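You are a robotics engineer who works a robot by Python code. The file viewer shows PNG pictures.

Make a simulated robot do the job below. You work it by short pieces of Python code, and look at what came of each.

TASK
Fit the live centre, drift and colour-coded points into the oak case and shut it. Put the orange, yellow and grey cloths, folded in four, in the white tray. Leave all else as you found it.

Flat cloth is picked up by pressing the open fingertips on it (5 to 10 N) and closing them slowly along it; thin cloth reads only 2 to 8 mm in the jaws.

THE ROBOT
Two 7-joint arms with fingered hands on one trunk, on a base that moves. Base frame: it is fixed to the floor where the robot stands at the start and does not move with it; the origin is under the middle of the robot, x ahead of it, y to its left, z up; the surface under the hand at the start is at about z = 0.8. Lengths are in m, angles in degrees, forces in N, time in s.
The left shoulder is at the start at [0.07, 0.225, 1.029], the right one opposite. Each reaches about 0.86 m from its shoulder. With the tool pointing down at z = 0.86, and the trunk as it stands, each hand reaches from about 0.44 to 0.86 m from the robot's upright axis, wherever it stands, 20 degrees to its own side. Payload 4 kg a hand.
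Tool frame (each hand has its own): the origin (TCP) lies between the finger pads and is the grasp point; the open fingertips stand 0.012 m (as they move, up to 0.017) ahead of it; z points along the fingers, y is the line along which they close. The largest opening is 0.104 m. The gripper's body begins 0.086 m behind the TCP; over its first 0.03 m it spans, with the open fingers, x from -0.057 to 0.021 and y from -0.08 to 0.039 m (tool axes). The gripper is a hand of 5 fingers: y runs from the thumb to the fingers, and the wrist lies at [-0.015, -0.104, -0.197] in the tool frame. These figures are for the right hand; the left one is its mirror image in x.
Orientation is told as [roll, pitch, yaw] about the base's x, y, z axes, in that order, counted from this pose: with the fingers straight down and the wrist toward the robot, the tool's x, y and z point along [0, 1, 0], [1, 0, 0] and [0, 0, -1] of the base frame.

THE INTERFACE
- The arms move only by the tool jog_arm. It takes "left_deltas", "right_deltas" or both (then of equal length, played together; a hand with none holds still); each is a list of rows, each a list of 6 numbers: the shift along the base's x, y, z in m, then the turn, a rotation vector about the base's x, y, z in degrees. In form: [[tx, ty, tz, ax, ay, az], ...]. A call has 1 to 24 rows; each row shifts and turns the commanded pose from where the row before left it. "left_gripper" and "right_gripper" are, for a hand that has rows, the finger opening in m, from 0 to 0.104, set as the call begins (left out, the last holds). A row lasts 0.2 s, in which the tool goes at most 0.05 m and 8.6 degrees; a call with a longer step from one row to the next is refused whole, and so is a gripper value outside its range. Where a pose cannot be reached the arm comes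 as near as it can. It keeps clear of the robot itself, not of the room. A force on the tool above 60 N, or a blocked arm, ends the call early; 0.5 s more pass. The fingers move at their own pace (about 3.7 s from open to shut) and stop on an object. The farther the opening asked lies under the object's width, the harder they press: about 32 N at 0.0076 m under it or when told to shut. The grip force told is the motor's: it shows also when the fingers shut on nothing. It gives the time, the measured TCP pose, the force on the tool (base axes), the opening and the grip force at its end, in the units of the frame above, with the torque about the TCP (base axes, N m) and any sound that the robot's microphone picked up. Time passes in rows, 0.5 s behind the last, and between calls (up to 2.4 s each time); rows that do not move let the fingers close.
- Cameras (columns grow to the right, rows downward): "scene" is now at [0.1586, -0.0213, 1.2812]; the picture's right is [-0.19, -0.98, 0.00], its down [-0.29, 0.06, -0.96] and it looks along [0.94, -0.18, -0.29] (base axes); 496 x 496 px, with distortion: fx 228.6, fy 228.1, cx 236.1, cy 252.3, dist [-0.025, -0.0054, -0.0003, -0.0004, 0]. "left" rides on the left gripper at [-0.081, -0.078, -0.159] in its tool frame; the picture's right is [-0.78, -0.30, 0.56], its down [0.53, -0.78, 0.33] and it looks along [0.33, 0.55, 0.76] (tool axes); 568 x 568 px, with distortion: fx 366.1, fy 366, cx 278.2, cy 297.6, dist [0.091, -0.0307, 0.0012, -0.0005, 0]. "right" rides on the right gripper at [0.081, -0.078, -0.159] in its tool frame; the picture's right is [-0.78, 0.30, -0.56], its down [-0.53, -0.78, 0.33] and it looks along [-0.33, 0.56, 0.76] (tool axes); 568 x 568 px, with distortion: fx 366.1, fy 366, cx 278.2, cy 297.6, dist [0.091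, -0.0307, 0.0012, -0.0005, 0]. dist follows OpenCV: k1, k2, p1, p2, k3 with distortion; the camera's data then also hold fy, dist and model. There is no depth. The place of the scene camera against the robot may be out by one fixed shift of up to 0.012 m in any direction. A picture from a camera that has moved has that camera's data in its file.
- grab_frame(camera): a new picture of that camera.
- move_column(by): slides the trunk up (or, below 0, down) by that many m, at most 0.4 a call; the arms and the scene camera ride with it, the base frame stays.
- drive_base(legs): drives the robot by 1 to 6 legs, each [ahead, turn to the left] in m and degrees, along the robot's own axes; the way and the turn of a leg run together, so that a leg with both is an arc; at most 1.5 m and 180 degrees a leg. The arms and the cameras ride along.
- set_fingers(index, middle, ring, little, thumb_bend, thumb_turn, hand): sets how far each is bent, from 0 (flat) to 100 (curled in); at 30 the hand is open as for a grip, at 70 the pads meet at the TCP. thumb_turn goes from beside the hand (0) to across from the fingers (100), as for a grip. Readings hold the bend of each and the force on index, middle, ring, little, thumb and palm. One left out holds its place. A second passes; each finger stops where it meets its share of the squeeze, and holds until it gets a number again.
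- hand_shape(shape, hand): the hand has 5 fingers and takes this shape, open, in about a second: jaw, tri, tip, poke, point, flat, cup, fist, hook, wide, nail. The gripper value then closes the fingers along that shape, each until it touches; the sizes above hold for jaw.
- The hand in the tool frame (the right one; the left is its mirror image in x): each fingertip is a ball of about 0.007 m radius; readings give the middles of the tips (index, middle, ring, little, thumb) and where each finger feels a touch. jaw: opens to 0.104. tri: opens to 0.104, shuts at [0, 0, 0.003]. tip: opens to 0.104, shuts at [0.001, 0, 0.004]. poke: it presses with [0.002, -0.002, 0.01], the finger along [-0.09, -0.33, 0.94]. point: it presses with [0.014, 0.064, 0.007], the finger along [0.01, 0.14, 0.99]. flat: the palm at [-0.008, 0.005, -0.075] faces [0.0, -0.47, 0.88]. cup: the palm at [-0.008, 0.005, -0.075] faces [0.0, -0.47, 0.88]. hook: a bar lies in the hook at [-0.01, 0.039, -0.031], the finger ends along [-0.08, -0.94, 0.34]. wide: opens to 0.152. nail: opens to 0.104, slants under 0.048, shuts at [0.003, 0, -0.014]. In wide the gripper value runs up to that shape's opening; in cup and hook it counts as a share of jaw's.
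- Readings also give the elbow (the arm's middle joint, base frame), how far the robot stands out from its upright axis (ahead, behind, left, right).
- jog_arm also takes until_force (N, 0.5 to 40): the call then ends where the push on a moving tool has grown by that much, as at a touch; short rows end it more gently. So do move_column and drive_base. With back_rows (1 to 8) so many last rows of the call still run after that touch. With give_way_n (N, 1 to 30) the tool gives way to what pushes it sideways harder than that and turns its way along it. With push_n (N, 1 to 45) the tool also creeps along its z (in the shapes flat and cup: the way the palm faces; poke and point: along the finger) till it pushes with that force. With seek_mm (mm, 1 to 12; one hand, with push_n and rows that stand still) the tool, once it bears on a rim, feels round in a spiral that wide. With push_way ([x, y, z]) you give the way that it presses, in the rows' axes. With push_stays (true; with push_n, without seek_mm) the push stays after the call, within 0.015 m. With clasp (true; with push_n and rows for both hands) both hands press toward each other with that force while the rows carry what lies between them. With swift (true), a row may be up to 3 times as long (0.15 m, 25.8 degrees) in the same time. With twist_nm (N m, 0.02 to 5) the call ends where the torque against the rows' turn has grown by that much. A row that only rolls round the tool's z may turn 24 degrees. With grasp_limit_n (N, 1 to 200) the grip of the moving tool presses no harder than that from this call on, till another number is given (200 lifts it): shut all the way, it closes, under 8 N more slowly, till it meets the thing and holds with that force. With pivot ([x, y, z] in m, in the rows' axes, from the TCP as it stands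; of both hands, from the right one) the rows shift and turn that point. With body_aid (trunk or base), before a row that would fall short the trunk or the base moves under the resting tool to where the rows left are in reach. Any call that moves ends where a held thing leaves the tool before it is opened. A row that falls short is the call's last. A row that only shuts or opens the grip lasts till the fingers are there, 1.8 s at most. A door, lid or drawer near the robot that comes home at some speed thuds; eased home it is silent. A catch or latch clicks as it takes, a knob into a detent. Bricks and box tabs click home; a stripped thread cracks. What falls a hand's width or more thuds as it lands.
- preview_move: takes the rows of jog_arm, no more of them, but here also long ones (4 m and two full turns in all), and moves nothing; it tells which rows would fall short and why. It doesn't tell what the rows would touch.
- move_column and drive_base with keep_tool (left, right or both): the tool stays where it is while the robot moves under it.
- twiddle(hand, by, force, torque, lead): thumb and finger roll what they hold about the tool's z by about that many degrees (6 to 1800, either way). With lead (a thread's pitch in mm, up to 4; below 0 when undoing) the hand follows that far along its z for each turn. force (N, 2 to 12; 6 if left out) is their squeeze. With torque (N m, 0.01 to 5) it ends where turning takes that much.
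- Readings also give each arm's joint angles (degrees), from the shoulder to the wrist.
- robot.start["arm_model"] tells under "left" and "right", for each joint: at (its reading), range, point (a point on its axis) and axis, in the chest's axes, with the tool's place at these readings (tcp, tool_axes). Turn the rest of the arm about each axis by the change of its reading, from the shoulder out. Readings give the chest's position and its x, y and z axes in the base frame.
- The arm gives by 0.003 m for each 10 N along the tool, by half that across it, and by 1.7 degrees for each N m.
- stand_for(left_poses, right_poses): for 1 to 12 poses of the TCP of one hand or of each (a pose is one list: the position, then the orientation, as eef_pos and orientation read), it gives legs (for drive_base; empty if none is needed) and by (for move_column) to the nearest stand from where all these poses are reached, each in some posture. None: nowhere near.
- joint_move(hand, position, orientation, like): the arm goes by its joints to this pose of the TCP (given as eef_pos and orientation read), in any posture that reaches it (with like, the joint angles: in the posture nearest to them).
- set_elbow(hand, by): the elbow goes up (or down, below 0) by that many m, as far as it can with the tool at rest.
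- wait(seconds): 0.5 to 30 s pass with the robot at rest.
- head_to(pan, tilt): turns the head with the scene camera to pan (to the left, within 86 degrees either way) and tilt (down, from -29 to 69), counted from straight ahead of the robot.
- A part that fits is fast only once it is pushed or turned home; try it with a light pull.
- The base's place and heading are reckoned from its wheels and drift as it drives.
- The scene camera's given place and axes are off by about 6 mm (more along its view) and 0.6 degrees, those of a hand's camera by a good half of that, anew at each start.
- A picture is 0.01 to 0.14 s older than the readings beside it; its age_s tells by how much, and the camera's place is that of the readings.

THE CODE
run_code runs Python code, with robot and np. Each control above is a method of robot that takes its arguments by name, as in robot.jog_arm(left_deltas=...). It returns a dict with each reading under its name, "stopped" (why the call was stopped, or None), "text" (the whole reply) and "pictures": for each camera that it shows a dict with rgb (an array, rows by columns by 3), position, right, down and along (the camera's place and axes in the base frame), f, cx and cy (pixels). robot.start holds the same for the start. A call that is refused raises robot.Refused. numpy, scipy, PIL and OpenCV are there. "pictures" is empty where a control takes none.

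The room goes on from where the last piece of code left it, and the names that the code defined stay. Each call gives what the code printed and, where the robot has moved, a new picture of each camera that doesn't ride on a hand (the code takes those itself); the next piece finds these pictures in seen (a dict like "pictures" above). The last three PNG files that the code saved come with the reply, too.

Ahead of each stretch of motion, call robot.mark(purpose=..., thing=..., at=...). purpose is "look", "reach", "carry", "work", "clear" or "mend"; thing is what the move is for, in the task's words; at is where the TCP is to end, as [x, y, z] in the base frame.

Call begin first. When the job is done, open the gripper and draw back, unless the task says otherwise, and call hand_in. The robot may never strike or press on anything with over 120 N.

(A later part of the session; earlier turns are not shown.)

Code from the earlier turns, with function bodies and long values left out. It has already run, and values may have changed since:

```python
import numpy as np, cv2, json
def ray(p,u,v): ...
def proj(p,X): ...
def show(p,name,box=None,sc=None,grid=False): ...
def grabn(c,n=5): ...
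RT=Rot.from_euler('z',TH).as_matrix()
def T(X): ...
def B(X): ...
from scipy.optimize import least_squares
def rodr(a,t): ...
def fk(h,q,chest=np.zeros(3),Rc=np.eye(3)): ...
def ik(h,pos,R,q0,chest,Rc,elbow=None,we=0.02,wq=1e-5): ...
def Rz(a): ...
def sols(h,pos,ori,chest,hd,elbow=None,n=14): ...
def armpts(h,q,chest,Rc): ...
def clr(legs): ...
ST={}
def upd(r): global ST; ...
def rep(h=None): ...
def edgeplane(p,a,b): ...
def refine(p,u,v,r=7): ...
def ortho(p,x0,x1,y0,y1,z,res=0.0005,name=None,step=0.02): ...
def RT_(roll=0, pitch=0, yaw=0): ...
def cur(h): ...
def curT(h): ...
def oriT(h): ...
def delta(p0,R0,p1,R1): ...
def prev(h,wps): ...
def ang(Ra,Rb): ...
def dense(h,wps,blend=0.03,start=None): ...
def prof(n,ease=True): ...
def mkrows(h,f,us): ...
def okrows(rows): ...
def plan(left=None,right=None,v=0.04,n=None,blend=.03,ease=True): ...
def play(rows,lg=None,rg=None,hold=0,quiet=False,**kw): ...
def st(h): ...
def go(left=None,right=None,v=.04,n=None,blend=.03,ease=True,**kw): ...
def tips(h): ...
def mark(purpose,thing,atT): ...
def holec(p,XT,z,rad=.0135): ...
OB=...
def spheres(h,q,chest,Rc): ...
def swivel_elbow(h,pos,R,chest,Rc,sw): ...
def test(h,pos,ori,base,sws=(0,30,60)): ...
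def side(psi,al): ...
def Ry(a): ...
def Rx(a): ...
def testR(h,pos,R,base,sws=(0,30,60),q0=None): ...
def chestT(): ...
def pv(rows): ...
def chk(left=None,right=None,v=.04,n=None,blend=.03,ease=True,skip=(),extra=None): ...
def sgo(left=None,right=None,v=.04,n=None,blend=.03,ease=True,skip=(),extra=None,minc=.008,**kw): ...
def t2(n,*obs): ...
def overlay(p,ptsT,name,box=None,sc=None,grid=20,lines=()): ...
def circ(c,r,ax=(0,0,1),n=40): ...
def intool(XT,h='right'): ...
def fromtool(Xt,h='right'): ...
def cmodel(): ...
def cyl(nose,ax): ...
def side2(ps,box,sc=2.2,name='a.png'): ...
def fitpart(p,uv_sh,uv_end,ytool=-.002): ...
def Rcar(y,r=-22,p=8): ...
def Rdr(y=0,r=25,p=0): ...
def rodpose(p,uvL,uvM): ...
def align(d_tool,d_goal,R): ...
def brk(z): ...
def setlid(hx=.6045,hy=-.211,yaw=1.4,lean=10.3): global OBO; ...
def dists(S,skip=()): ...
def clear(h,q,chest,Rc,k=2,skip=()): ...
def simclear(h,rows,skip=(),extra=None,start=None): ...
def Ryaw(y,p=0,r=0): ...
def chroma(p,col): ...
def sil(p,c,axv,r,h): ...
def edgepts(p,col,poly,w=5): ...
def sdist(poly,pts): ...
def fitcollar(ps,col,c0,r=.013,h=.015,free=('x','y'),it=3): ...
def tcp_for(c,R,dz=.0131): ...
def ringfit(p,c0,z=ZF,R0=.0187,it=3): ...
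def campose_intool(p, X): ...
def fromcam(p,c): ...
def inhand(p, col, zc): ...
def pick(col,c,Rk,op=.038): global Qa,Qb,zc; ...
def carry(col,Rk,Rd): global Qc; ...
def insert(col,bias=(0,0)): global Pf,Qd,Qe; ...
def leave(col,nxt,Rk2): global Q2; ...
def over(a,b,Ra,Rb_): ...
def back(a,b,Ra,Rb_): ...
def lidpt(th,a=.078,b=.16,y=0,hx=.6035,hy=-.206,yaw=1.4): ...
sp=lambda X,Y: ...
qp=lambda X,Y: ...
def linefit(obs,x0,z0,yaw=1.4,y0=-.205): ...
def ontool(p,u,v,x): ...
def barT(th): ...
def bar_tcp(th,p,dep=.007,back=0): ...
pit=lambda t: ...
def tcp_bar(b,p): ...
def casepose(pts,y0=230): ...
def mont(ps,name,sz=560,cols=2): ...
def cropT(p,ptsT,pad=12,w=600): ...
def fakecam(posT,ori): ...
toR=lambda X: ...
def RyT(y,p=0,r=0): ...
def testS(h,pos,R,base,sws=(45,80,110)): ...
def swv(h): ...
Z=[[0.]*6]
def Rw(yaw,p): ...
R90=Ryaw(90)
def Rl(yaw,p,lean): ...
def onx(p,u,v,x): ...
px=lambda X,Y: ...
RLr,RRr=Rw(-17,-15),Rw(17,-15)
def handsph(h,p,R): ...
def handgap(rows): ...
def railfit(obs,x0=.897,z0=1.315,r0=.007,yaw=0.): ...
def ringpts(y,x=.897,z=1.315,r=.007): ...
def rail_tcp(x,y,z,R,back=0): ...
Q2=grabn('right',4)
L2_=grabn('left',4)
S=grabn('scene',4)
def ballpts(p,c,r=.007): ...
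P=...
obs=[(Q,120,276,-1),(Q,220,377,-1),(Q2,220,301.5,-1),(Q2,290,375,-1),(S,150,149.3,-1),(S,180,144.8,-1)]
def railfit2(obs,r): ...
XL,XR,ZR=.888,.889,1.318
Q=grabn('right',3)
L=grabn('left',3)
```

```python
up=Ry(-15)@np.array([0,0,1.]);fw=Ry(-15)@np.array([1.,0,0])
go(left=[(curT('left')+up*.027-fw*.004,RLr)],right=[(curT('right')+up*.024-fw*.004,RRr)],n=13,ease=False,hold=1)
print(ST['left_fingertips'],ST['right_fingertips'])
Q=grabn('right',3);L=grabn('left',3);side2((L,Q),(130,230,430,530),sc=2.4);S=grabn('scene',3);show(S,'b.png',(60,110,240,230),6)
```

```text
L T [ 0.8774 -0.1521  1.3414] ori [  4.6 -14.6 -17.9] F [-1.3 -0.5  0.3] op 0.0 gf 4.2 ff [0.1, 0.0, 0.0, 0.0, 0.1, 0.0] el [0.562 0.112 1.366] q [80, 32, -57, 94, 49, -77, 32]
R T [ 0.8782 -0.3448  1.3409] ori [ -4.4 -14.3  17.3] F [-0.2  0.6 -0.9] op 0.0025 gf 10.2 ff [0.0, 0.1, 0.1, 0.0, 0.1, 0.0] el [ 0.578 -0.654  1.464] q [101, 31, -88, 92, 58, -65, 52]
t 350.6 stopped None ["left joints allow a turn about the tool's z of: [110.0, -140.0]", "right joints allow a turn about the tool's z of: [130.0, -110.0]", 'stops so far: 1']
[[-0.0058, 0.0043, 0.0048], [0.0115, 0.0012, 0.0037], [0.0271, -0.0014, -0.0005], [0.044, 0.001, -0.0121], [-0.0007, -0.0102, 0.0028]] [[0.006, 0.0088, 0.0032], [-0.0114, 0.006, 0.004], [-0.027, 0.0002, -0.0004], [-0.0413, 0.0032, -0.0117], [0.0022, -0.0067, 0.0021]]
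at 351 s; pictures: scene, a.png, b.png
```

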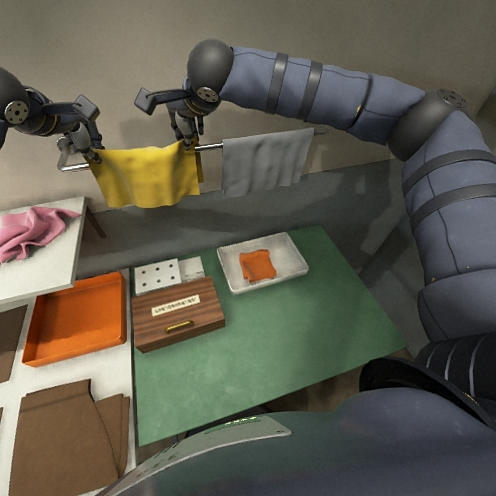

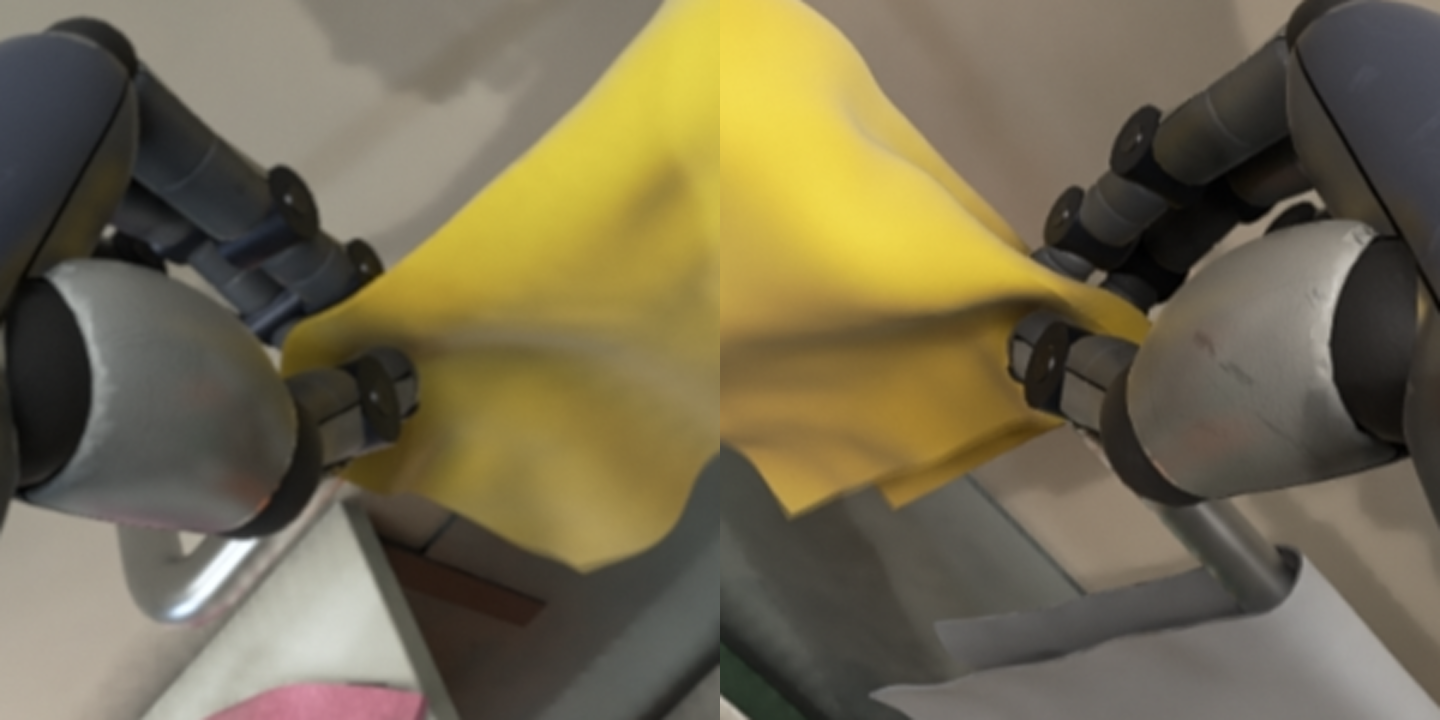

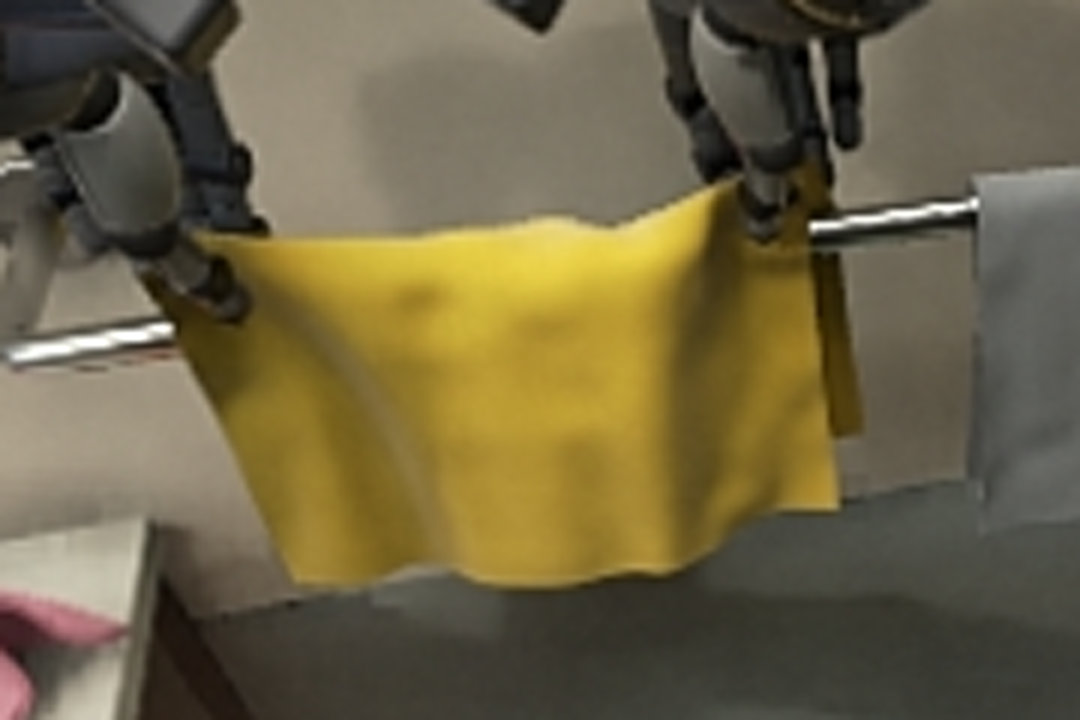

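```python
mark('carry','yellow cloth',[.72,-.40,1.42])
play({'left':Z*2,'right':Z*2},lg=0,rg=0,grasp_limit_n=200,quiet=True)
RLr2,RRr2=Rw(-17,-8),Rw(17,-8)
WL=[([.868,-.147,1.41],RLr),([.82,-.155,1.48],RLr),([.74,-.20,1.47],RLr2)]
WR=[([.868,-.351,1.41],RRr),([.82,-.359,1.48],RRr),([.74,-.404,1.47],RRr2)]
rows,ok,m=chk(left=WL,right=WR,v=.035,blend=.04,skip=('rail','cloths'));print(handgap(rows));assert ok
play(rows)
print(ST['left_fingertips'],ST['right_fingertips'])
Q=grabn('right',3);L=grabn('left',3);side2((L,Q),(0,0,568,568),sc=1.25);S=grabn('scene',3);show(S,'b.png',(40,40,280,240),5,20)
```

```text
9 rows: every row is in reach
   left [(0.047, 'rbrL', 'finger', 0), (0.088, 'wall', 'finger', 0), (0.165, 'shelf', 'upper', 0), (0.231, 'bracket', 'finger', 0)] [97, 26, -51, 103, 66, -105, 46] [0.58, 0.08, 1.45]
   right [(0.088, 'wall', 'finger', 0), (0.102, 'post', 'upper', 8), (0.157, 'fence', 'upper', 0), (0.254, 'rbrL', 'finger', 0)] [117, 43, -77, 107, 83, -86, 49] [0.52, -0.71, 1.52]
(0.033, 0)
L T [ 0.7391 -0.1991  1.4705] ori [  2.5  -7.5 -16.8] F [-0.4 -0.3  1.3] op 0.0 gf 14.5 ff [0.0, 0.0, 0.0, 0.0, 0.0, 0.0] el [0.57  0.088 1.467] q [100, 28, -55, 103, 68, -102, 48]
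R T [ 0.7397 -0.4039  1.4703] ori [-2.6 -7.9 17.1] F [-1.3  0.8 -0.6] op 0.0 gf 31.8 ff [0.1, 0.1, 0.1, 0.0, 0.0, 0.1] el [ 0.515 -0.713  1.526] q [117, 43, -78, 107, 83, -86, 49]
t 355.1 stopped None ["left joints allow a turn about the tool's z of: [130.0, -130.0]", "right joints allow a turn about the tool's z of: [140.0, -130.0]", 'stops so far: 1']
[[-0.0041, 0.0038, 0.0054], [0.0099, -0.0004, 0.0041], [0.0272, -0.0038, -0.0013], [0.044, 0.001, -0.0121], [-0.0001, -0.0092, 0.0011]] [[0.0069, 0.0071, 0.0056], [-0.0091, -0.0007, 0.0033], [-0.0262, -0.0039, -0.0021], [-0.0416, 0.0009, -0.0121], [0.0043, -0.0052, 0.0022]]
at 356 s; pictures: scene, a.png, b.png
```

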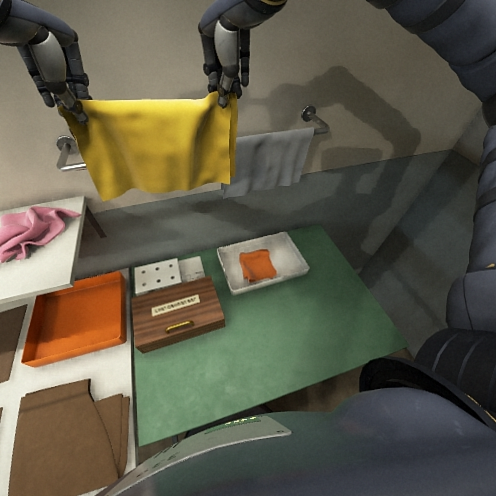

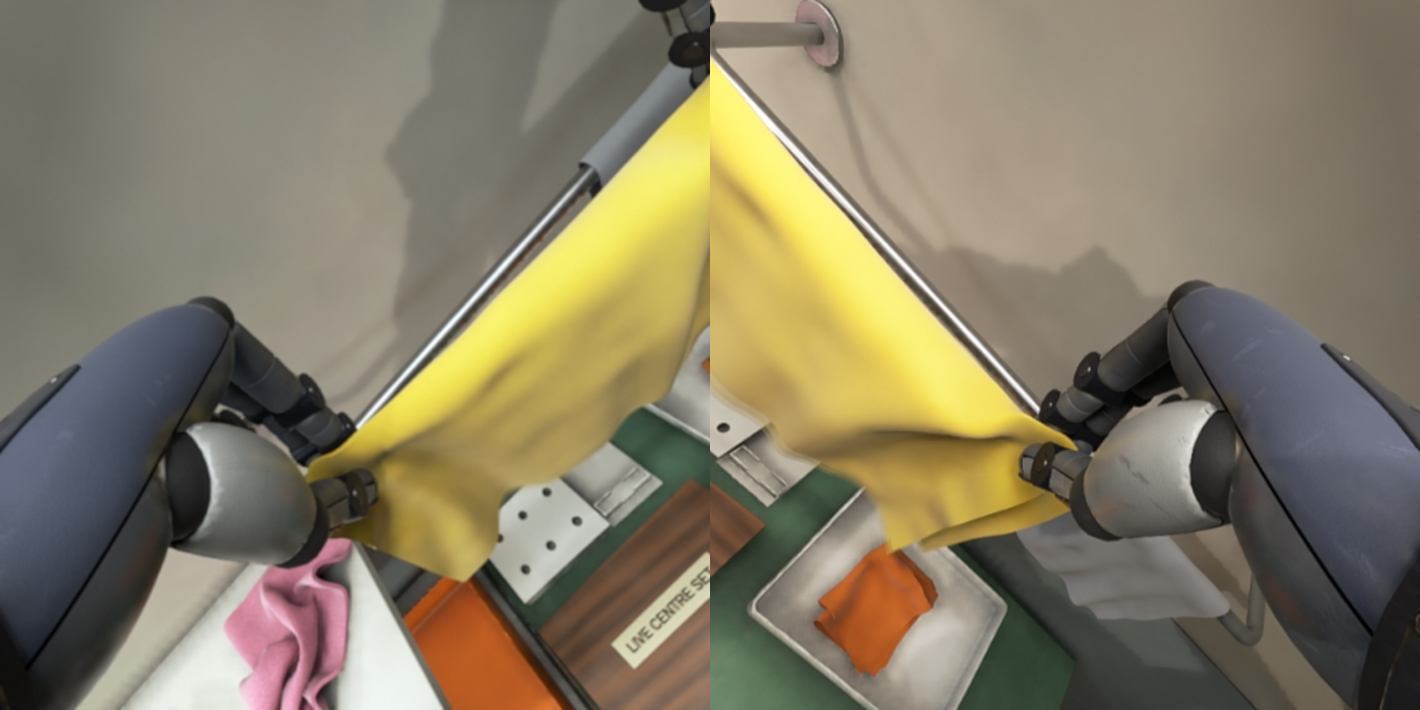

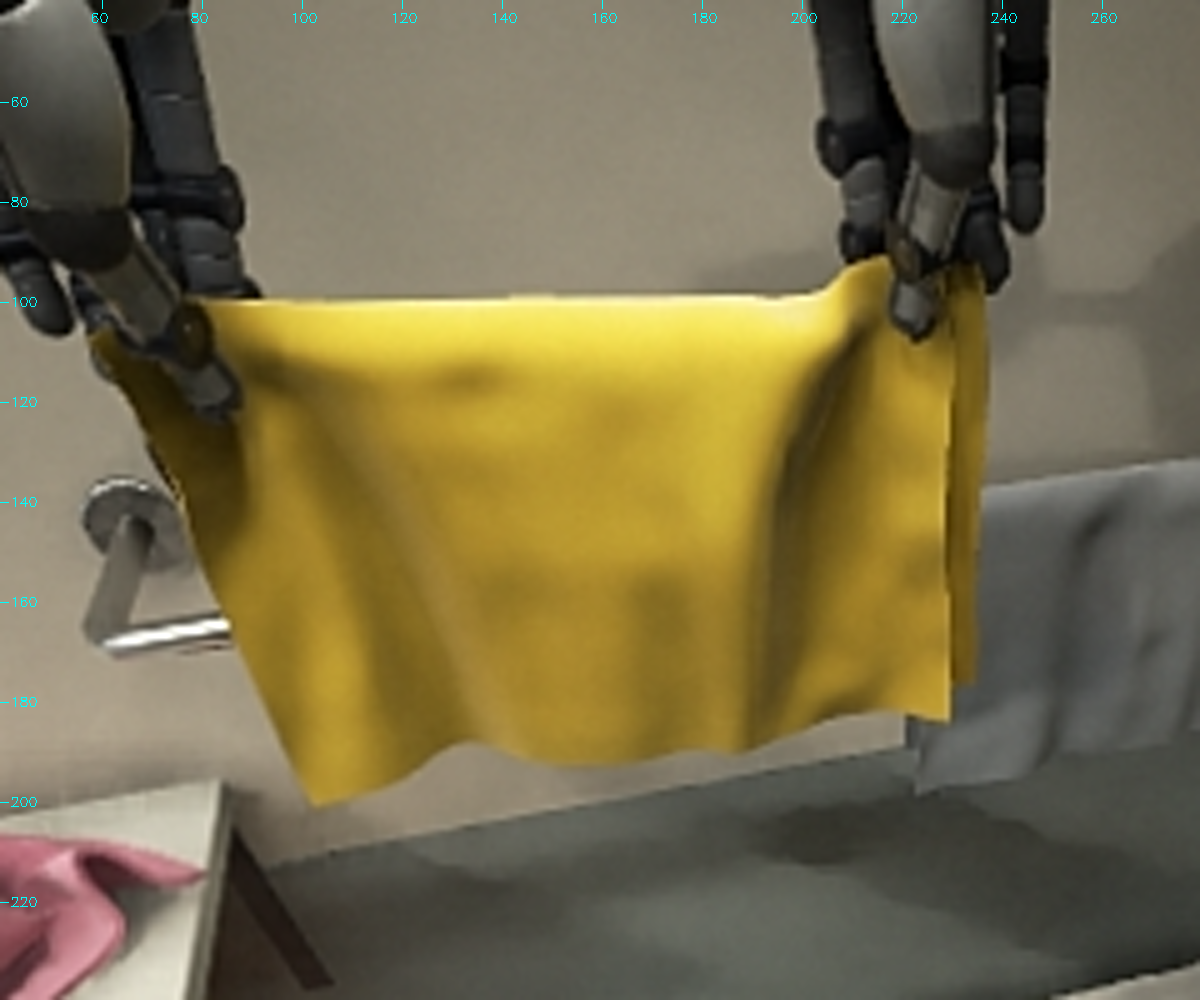

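```python
t2('front R',(Q,142.4,442),(S,229.3,183.5));t2('back R',(Q,169.6,440),(S,234.5,176.5));t2('front L',(L,461/1.25,581/1.25),(S,102.5,200.5))
OB['cloths']=([.872,-.70,1.15],[.925,-.42,1.31])
def two(path,yl,yr,ywl=-17,ywr=17):
    return dict(left=[([q[0],yl+(q[3] if len(q)>3 else 0),q[1]],Rw(ywl,q[2])) for q in path],right=[([q[0],yr+(q[3] if len(q)>3 else 0),q[1]],Rw(ywr,q[2])) for q in path])
print('toward');rows,ok,m=chk(**two([(.715,1.25,-8,.1),(.712,1.02,-8),(.705,.965,-10),(.65,.905,-12),(.59,.85,-12),(.555,.825,-12)],-.43,-.635),v=.048,skip=('table',))
print('away');rows,ok,m=chk(**two([(.62,1.25,10,.1),(.50,1.03,24),(.485,.965,24),(.54,.905,27),(.60,.85,30),(.63,.826,30)],-.43,-.635,-20),v=.048,skip=('table',))
```

```text
front R [ 0.722  -0.4061  1.3221] [0.0001, 0.0001]
back R [ 0.7338 -0.4203  1.3278] [0.0001, 0.0001]
front L [ 0.7271 -0.1657  1.3328] [0.0046, 0.0046]
toward
18 rows: every row is in reach
   left [(0.027, 'case', 'finger', 15), (0.068, 'shelf', 'upper', 10), (0.092, 'wtray', 'finger', 13), (0.122, 'cloths', 'finger', 9)] [36, -7, -114, 72, -13, -73, 102] [0.46, -0.11, 1.14]
   right [(0.036, 'post', 'upper', 17), (0.09, 'wtray', 'finger', 13), (0.094, 'fence', 'upper', 17), (0.109, 'cloths', 'finger', 5)] [10, 68, -80, 95, -65, -31, 129] [0.32, -0.8, 1.27]
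away
19 rows: every row is in reach
   left [(0.018, 'case', 'hand', 18), (0.033, 'wtray', 'finger', 18), (0.066, 'shelf', 'upper', 10), (0.109, 'chandle', 'hand', 18)] [47, -12, -94, 43, 55, -52, 47] [0.51, -0.14, 1.19]
   right [(0.012, 'post', 'upper', 11), (0.035, 'wtray', 'finger', 18), (0.067, 'fence', 'upper', 11), (0.166, 'cloths', 'finger', 3)] [58, 53, -113, 73, 94, -29, 5] [0.47, -0.76, 1.29]
at 358 s; pictures: scene
```

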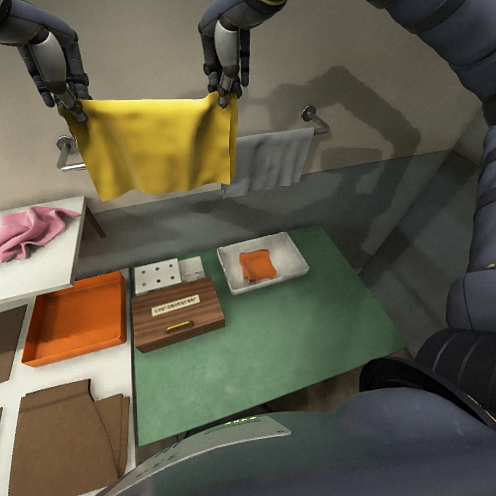

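```python
mark('carry','yellow cloth',[.55,-.64,.824])
yl,yr=-.432,-.637
sgo(**two([(.72,1.27,-8,.085),(.722,1.06,-8,.01),(.722,.975,-8)],yl,yr),v=.048,blend=.05,skip=('table',))
print(swv('right'),swv('left'),ST['left_finger_force'],ST['right_finger_force'])
mark('work','yellow cloth (first fold)',[.55,-.64,.824])
sgo(**two([(.70,.948,-8),(.645,.90,-9),(.59,.852,-9),(.55,.824,-9)],yl,yr),v=.026,blend=.03,skip=('table',))
print(swv('right'),swv('left'))
Q=grabn('right',3);L=grabn('left',3);side2((L,Q),(0,0,568,568),sc=1.25);S=grabn('scene',3);ortho(S,.42,.78,-.74,-.34,.803,.0005,'b.png',.04)
```

```text
14 rows: every row is in reach
   left [(0.07, 'shelf', 'upper', 11), (0.098, 'case', 'finger', 13), (0.111, 'cloths', 'finger', 10), (0.116, 'wtray', 'finger', 13)] [58, -3, -98, 78, 14, -68, 81] [0.56, -0.09, 1.23]
   right [(0.052, 'post', 'upper', 9), (0.103, 'cloths', 'finger', 9), (0.11, 'fence', 'upper', 8), (0.116, 'wtray', 'finger', 13)] [57, 73, -98, 102, 18, -19, 63] [0.39, -0.81, 1.34]
L T [ 0.7233 -0.4333  0.9745] ori [  2.3  -7.5 -17.4] F [ 0.6 -1.   0.5] op 0.0 gf 14.3 ff [0.1, 0.0, 0.0, 0.0, 0.0, 0.0] el [ 0.547 -0.087  1.213] q [54, -3, -93, 77, 11, -69, 77]
R T [ 0.7227 -0.6373  0.9737] ori [-2.3 -7.3 17.2] F [ 0.1  0.7 -0.9] op 0.0 gf 31.7 ff [0.0, 0.1, 0.0, 0.1, 0.0, 0.0] el [ 0.39  -0.814  1.342] q [58, 73, -98, 101, 19, -19, 63]
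t 361.1 stopped None ["left joints allow a turn about the tool's z of: [60.0, -30.0]", "right joints allow a turn about the tool's z of: [160.0, -10.0]", 'stops so far: 1']
(110, [(0.063, 'post', 'upper'), (0.123, 'fence', 'upper')]) (68, [(0.08, 'shelf', 'upper'), (0.14, 'cloths', 'hand')]) 14.3 31.7
11 rows: every row is in reach
   left [(0.024, 'case', 'finger', 6), (0.082, 'shelf', 'upper', 0), (0.089, 'wtray', 'finger', 3), (0.126, 'chandle', 'hand', 6)] [33, -5, -109, 72, -14, -71, 97] [0.45, -0.1, 1.13]
   right [(0.031, 'post', 'upper', 10), (0.088, 'fence', 'upper', 10), (0.088, 'wtray', 'finger', 3), (0.152, 'cloths', 'hand', 0)] [4, 68, -71, 96, -60, -26, 122] [0.31, -0.8, 1.26]
L T [ 0.5495 -0.4317  0.8247] ori [  2.3  -8.9 -17.4] F [ 0.4 -0.3  0.6] op 0.0 gf 14.0 ff [0.0, 0.0, 0.0, 0.0, 0.1, 0.1] el [ 0.393 -0.09   1.098] q [20, -3, -92, 73, -27, -66, 84]
R T [ 0.5496 -0.6372  0.8248] ori [-2.8 -8.8 17.2] F [-0.7  2.4  1.6] op 0.0 gf 32.1 ff [0.0, 0.0, 0.0, 0.1, 0.1, 0.0] el [ 0.308 -0.804  1.265] q [3, 68, -70, 96, -60, -26, 122]
t 364.3 stopped None ["left joints allow a turn about the tool's z of: [90.0, -10.0]", "right joints allow a turn about the tool's z of: [310.0, -10.0]", 'stops so far: 1']
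(132, [(0.03, 'post', 'upper'), (0.086, 'fence', 'upper')]) (32, [(0.063, 'case', 'hand'), (0.138, 'chandle', 'hand')])
at 364 s; pictures: scene, a.png, b.png
```

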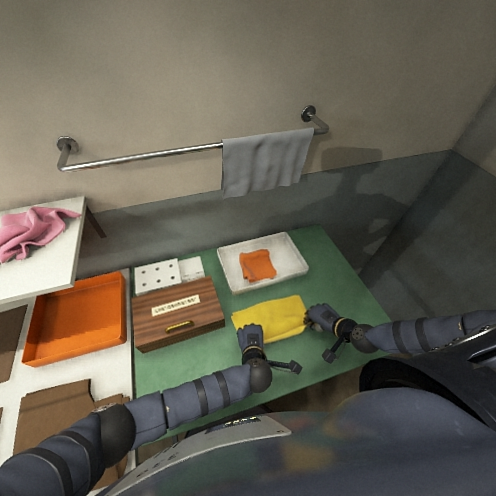

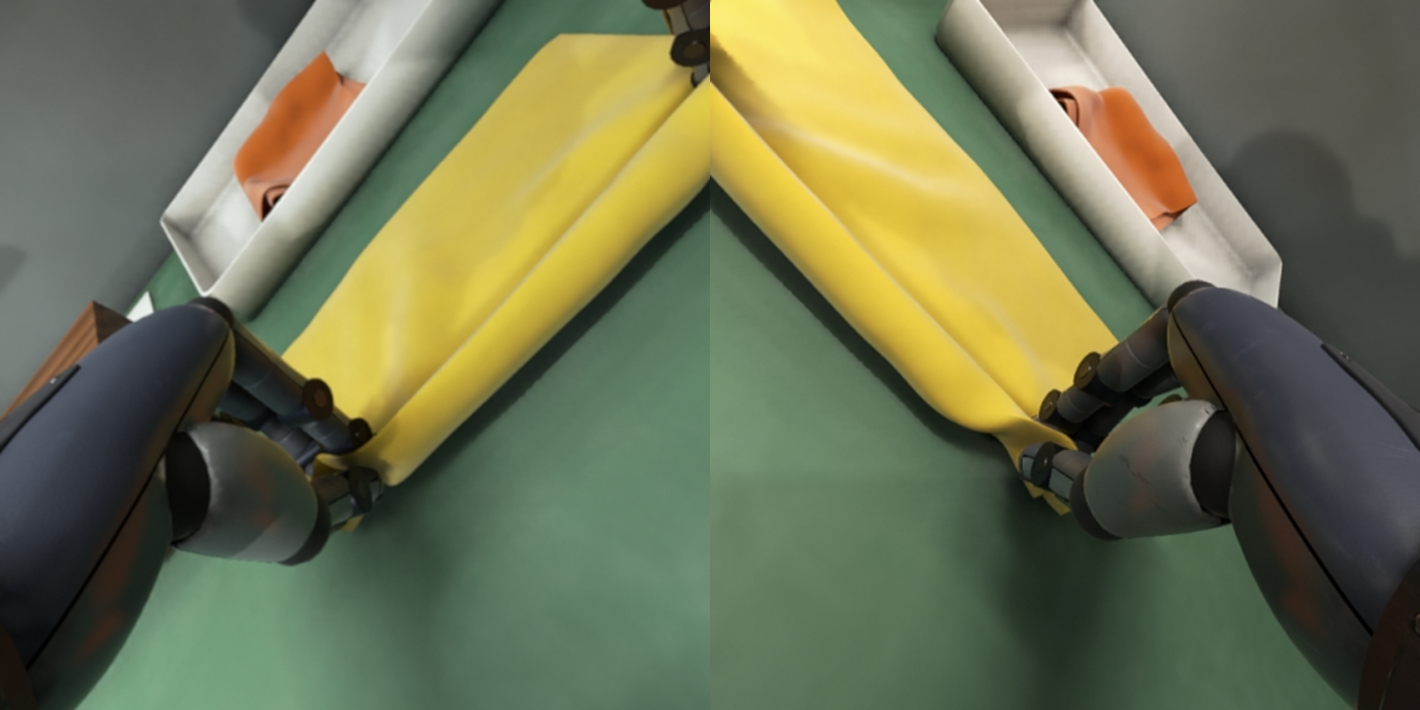

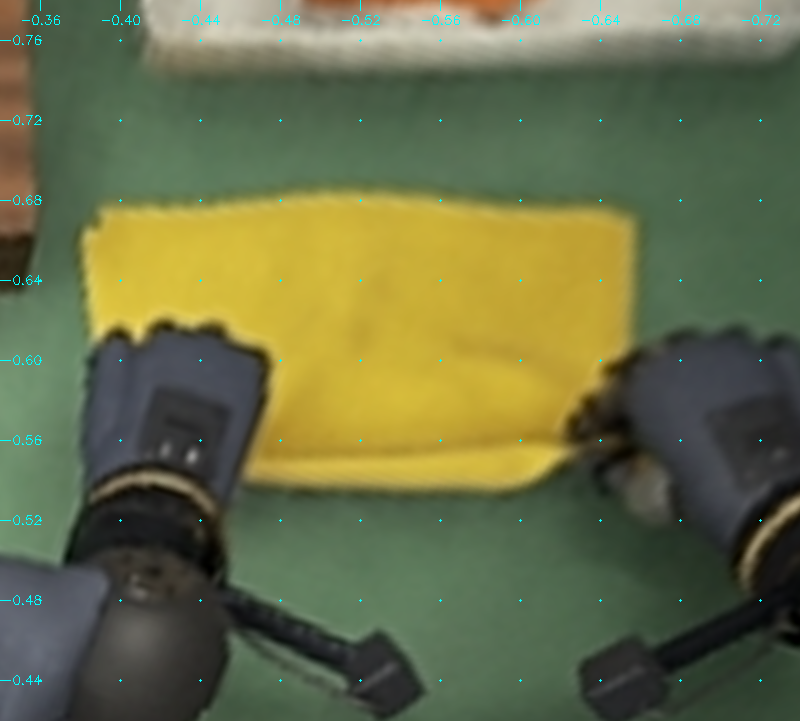

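```python
mark('clear','yellow cloth',[.6,-.53,.955])
play({'left':Z*4,'right':Z*4},lg=.026,rg=.026,quiet=True)
WL=[([.545,yl,.865],Rw(-17,-3)),([.57,-.37,.99],Ryaw(-20,-5)),([.66,-.28,1.14],Ryaw(-20,-10))]
WR=[([.545,yr,.865],Rw(19,3)),([.58,-.60,.925],Ryaw(48,5)),([.603,-.53,.955],R90)]
rows,ok,m=chk(left=WL,right=WR,v=.045,blend=.025,skip=('table',));print(handgap(rows));assert ok and m>.015 and handgap(rows)[0]>.015
play(rows,rg=.055)
print(swv('right'),swv('left'))
Q=grabn('right',3);L=grabn('left',3);S=grabn('scene',3);ortho(Q,.48,.72,-.70,-.36,.805,.0004,'a.png',.02);ortho(S,.42,.78,-.74,-.34,.803,.0005,'b.png',.04)
```

```text
13 rows: every row is in reach
   left [(0.044, 'case', 'finger', 2), (0.107, 'chandle', 'finger', 4), (0.115, 'shelf', 'upper', 12), (0.15, 'wtray', 'finger', 0)] [43, 23, -64, 128, 14, -92, 54] [0.5, 0.06, 1.19]
   right [(0.033, 'post', 'upper', 0), (0.091, 'fence', 'upper', 0), (0.134, 'wtray', 'finger', 5), (0.159, 'case', 'finger', 12)] [72, 65, -115, 102, 120, -33, -81] [0.44, -0.79, 1.35]
(0.045, 0)
L T [ 0.6594 -0.2792  1.1402] ori [  0.2  -9.9 -20.1] F [-1.5 -0.7  0.3] op 0.0266 gf 0.0 ff [0.0, 0.0, 0.0, 0.0, 0.1, 0.1] el [0.496 0.059 1.184] q [43, 23, -63, 128, 14, -92, 54]
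R T [ 0.6039 -0.5299  0.9548] ori [ 0.1 -0.1 89.9] F [-2.3  1.3  1.3] op 0.0533 gf 0.1 ff [0.0, 0.0, 0.0, 0.0, 0.0, 0.0] el [ 0.44  -0.793  1.35 ] q [72, 65, -116, 101, 120, -33, -82]
t 369.3 stopped None ["left joints allow a turn about the tool's z of: [240.0, -30.0]", "right joints allow a turn about the tool's z of: [20.0, -170.0]", 'stops so far: 1']
(114, [(0.081, 'post', 'upper'), (0.14, 'fence', 'upper')]) (50, [(0.117, 'shelf', 'upper'), (0.209, 'rail', 'hand')])
at 369 s; pictures: scene, a.png, b.png
```

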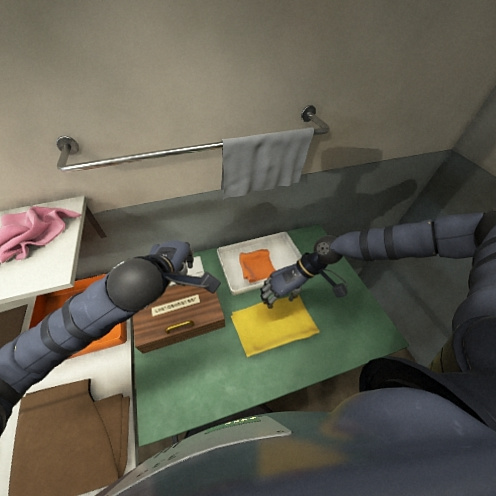

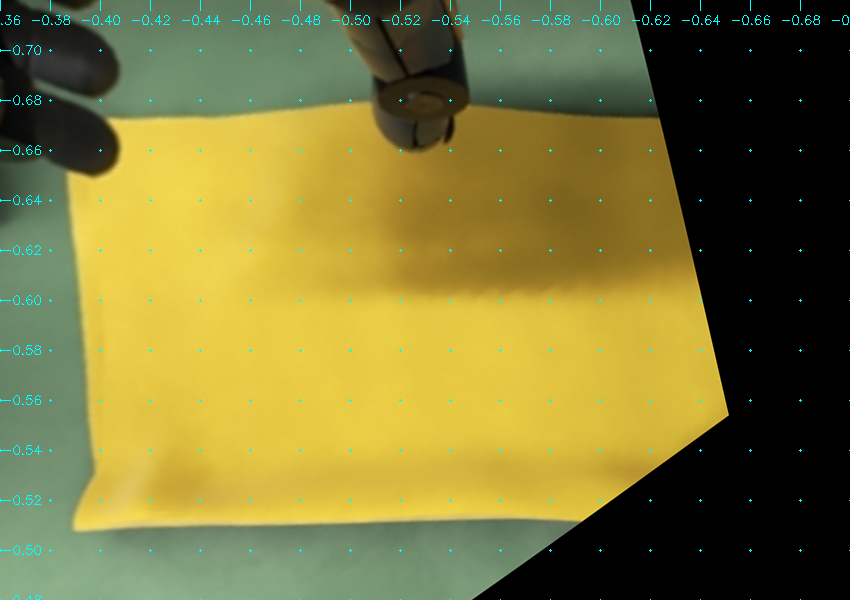

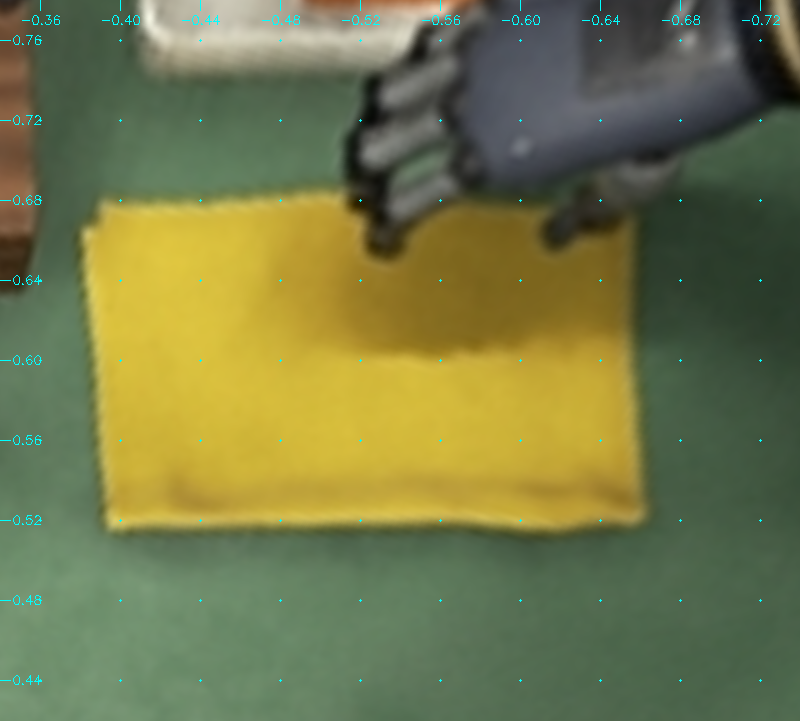

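```python
side2((L,Q),(0,0,568,568),sc=1.25);ch,Rc=chestT()
for h in ('left','right'): print(clear(h,np.array(ST[h+'_joint angles']),ch-[0,0,.125],Rc,k=3))
```

```text
[(0.117, 'shelf', 'fore'), (0.145, 'chandle', 'hand'), (0.177, 'case', 'hand')]
[(0.074, 'table', 'hand'), (0.081, 'post', 'upper'), (0.097, 'wtray', 'hand')]
at 369 s; pictures: a.png
```

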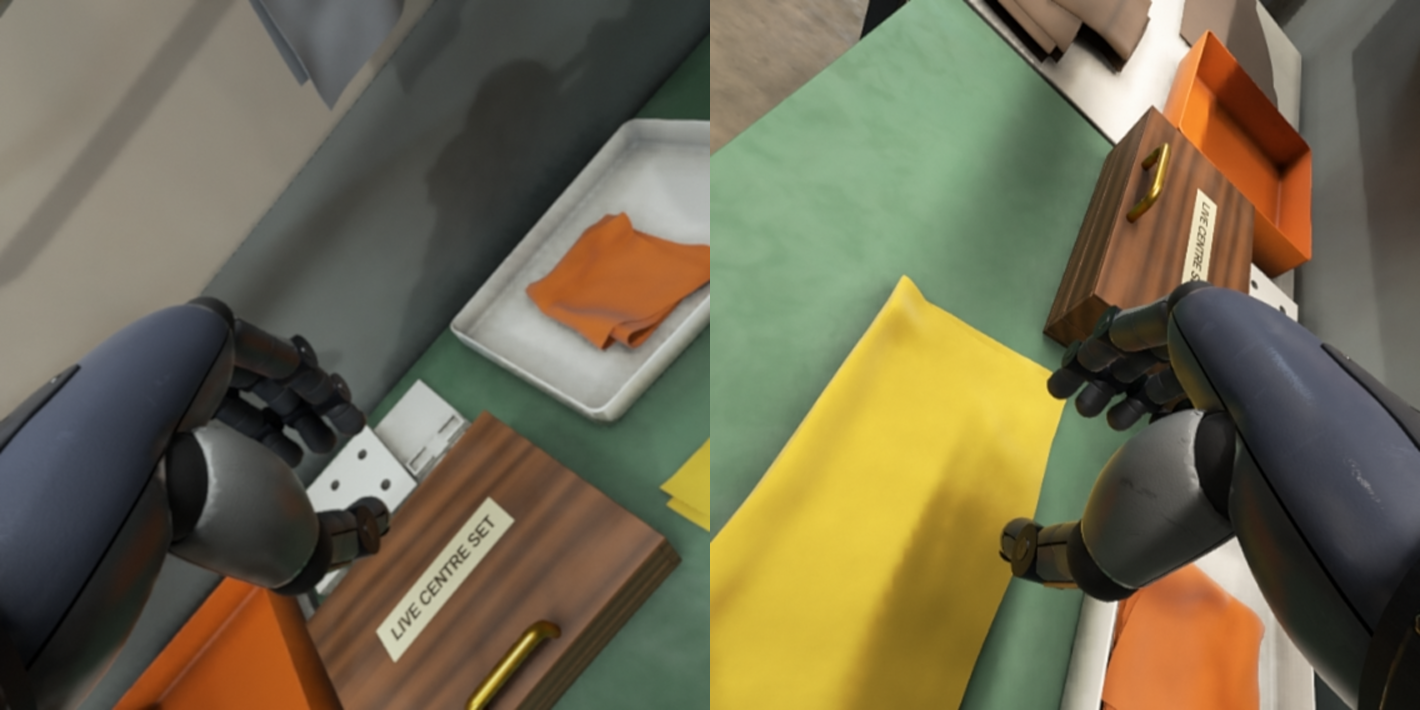

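```python
def pinch2(xy,name,f=9):
    mark('reach',name+' (second fold)',[*xy,.814])
    r=upd(robot.move_column(by=-.125));print(r['stopped'])
    d=B(np.array([*xy,.8175])-curT('right'))
    play({'right':[[*map(float,d),0,0,0]]+Z*3},push_n=f)
    mark('work',name+' (pinch)',[*xy,.814])
    play({'right':Z*3},rg=0,push_n=f)
    print(ST['right_fingertips'])
pinch2([.592,-.530],'yellow cloth')
Q=grabn('right',3);show(Q,'a.png',None,2);S=grabn('scene',3);ortho(S,.42,.78,-.74,-.34,.803,.0005,'b.png',.04)
```

```text
None
R T [ 0.5923 -0.5291  0.8125] ori [ 0.1 -0.2 89.9] F [-0.1 -0.3 10.1] op 0.0544 gf 0.0 ff [0.1, 0.0, 0.1, 0.1, 0.0, 0.0] el [ 0.439 -0.792  1.217] q [69, 64, -116, 101, 121, -31, -84]
t 372.7 stopped None ["right joints allow a turn about the tool's z of: [20.0, -180.0]", 'stops so far: 1']
R T [ 0.5926 -0.5294  0.8134] ori [ 0.   0.  89.8] F [ 1.2 -0.7  8.9] op 0.0 gf 32.4 ff [0.0, 0.0, 0.1, 0.0, 0.1, 0.0] el [ 0.439 -0.793  1.217] q [69, 64, -116, 101, 120, -31, -83]
t 375.8 stopped None ["right joints allow a turn about the tool's z of: [20.0, -180.0]", 'stops so far: 1']
[[0.0055, 0.0022, 0.0045], [-0.0094, 0.0034, 0.0036], [-0.0278, 0.0008, -0.0005], [-0.0434, 0.0018, -0.0124], [-0.0009, -0.0106, 0.0037]]
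at 376 s; pictures: scene, a.png, b.png
```

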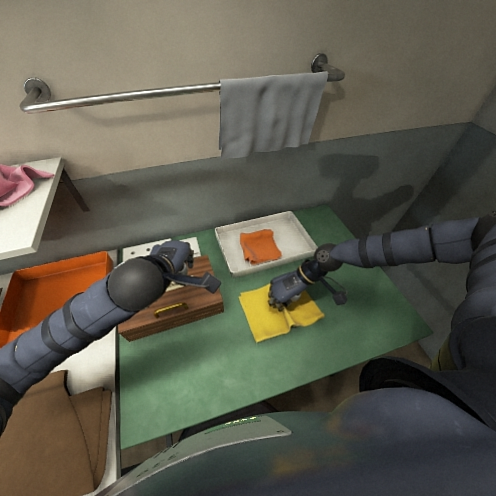

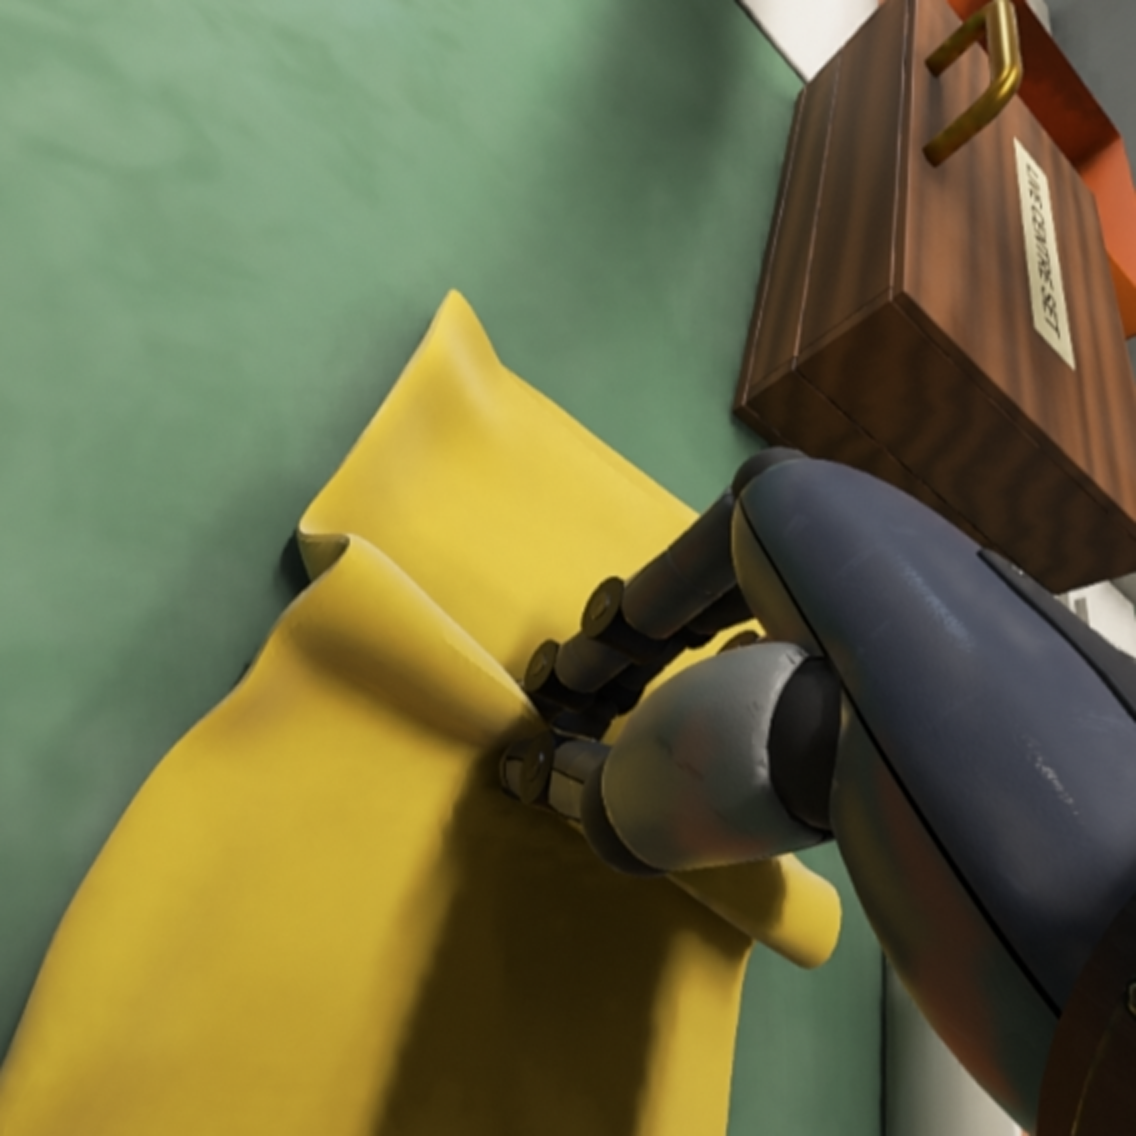

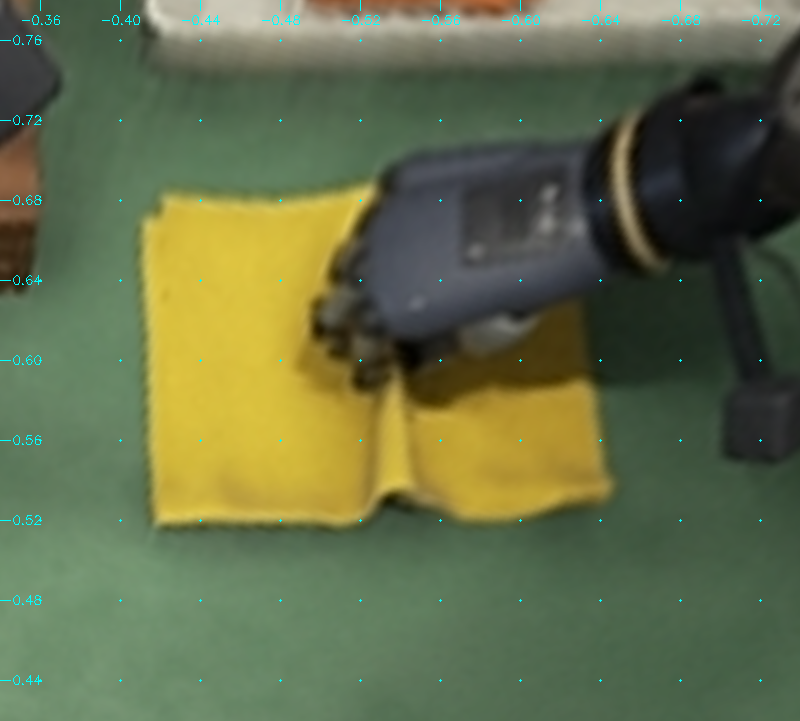

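```python
mark('carry','yellow cloth',[.845,-.575,.842])
W=[([.594,-.532,.90],R90),([.62,-.58,.995],Rl(90,6,4)),([.74,-.74,1.0],Rl(90,14,13)),([.843,-.79,.985],Rl(90,18,18))]
sgo(right=W,v=.036,blend=.035,skip=('table',))
print(ST['right_fingertips'],swv('right'))
Q=grabn('right',3);L=grabn('left',3);side2((L,Q),(0,0,568,568),sc=1.25);S=grabn('scene',3);show(S,'b.png',(220,160,380,300),7,20)
```

```text
16 rows: every row is in reach
   right [(0.054, 'post', 'upper', 6), (0.071, 'cloths', 'hand', 14), (0.096, 'wtray', 'finger', 0), (0.107, 'rbrR', 'fore', 15)] [87, 56, -103, 47, 124, -64, -110] [0.49, -0.76, 1.26]
R T [ 0.8431 -0.7901  0.9813] ori [-18.7  16.9  84.3] F [-0.8  1.3 -0.1] op 0.0 gf 32.4 ff [0.0, 0.0, 0.1, 0.0, 0.1, 0.0] el [ 0.494 -0.764  1.265] q [87, 56, -104, 47, 125, -64, -110]
t 379.4 stopped None ["right joints allow a turn about the tool's z of: [50.0, -40.0]", 'stops so far: 1']
[[0.0055, 0.0022, 0.0045], [-0.0112, 0.0037, 0.0052], [-0.0278, 0.0008, -0.0005], [-0.0434, 0.0018, -0.0124], [-0.0009, -0.0106, 0.0037]] (106, [(0.073, 'cloths', 'hand'), (0.094, 'post', 'upper')])
at 380 s; pictures: scene, a.png, b.png
```

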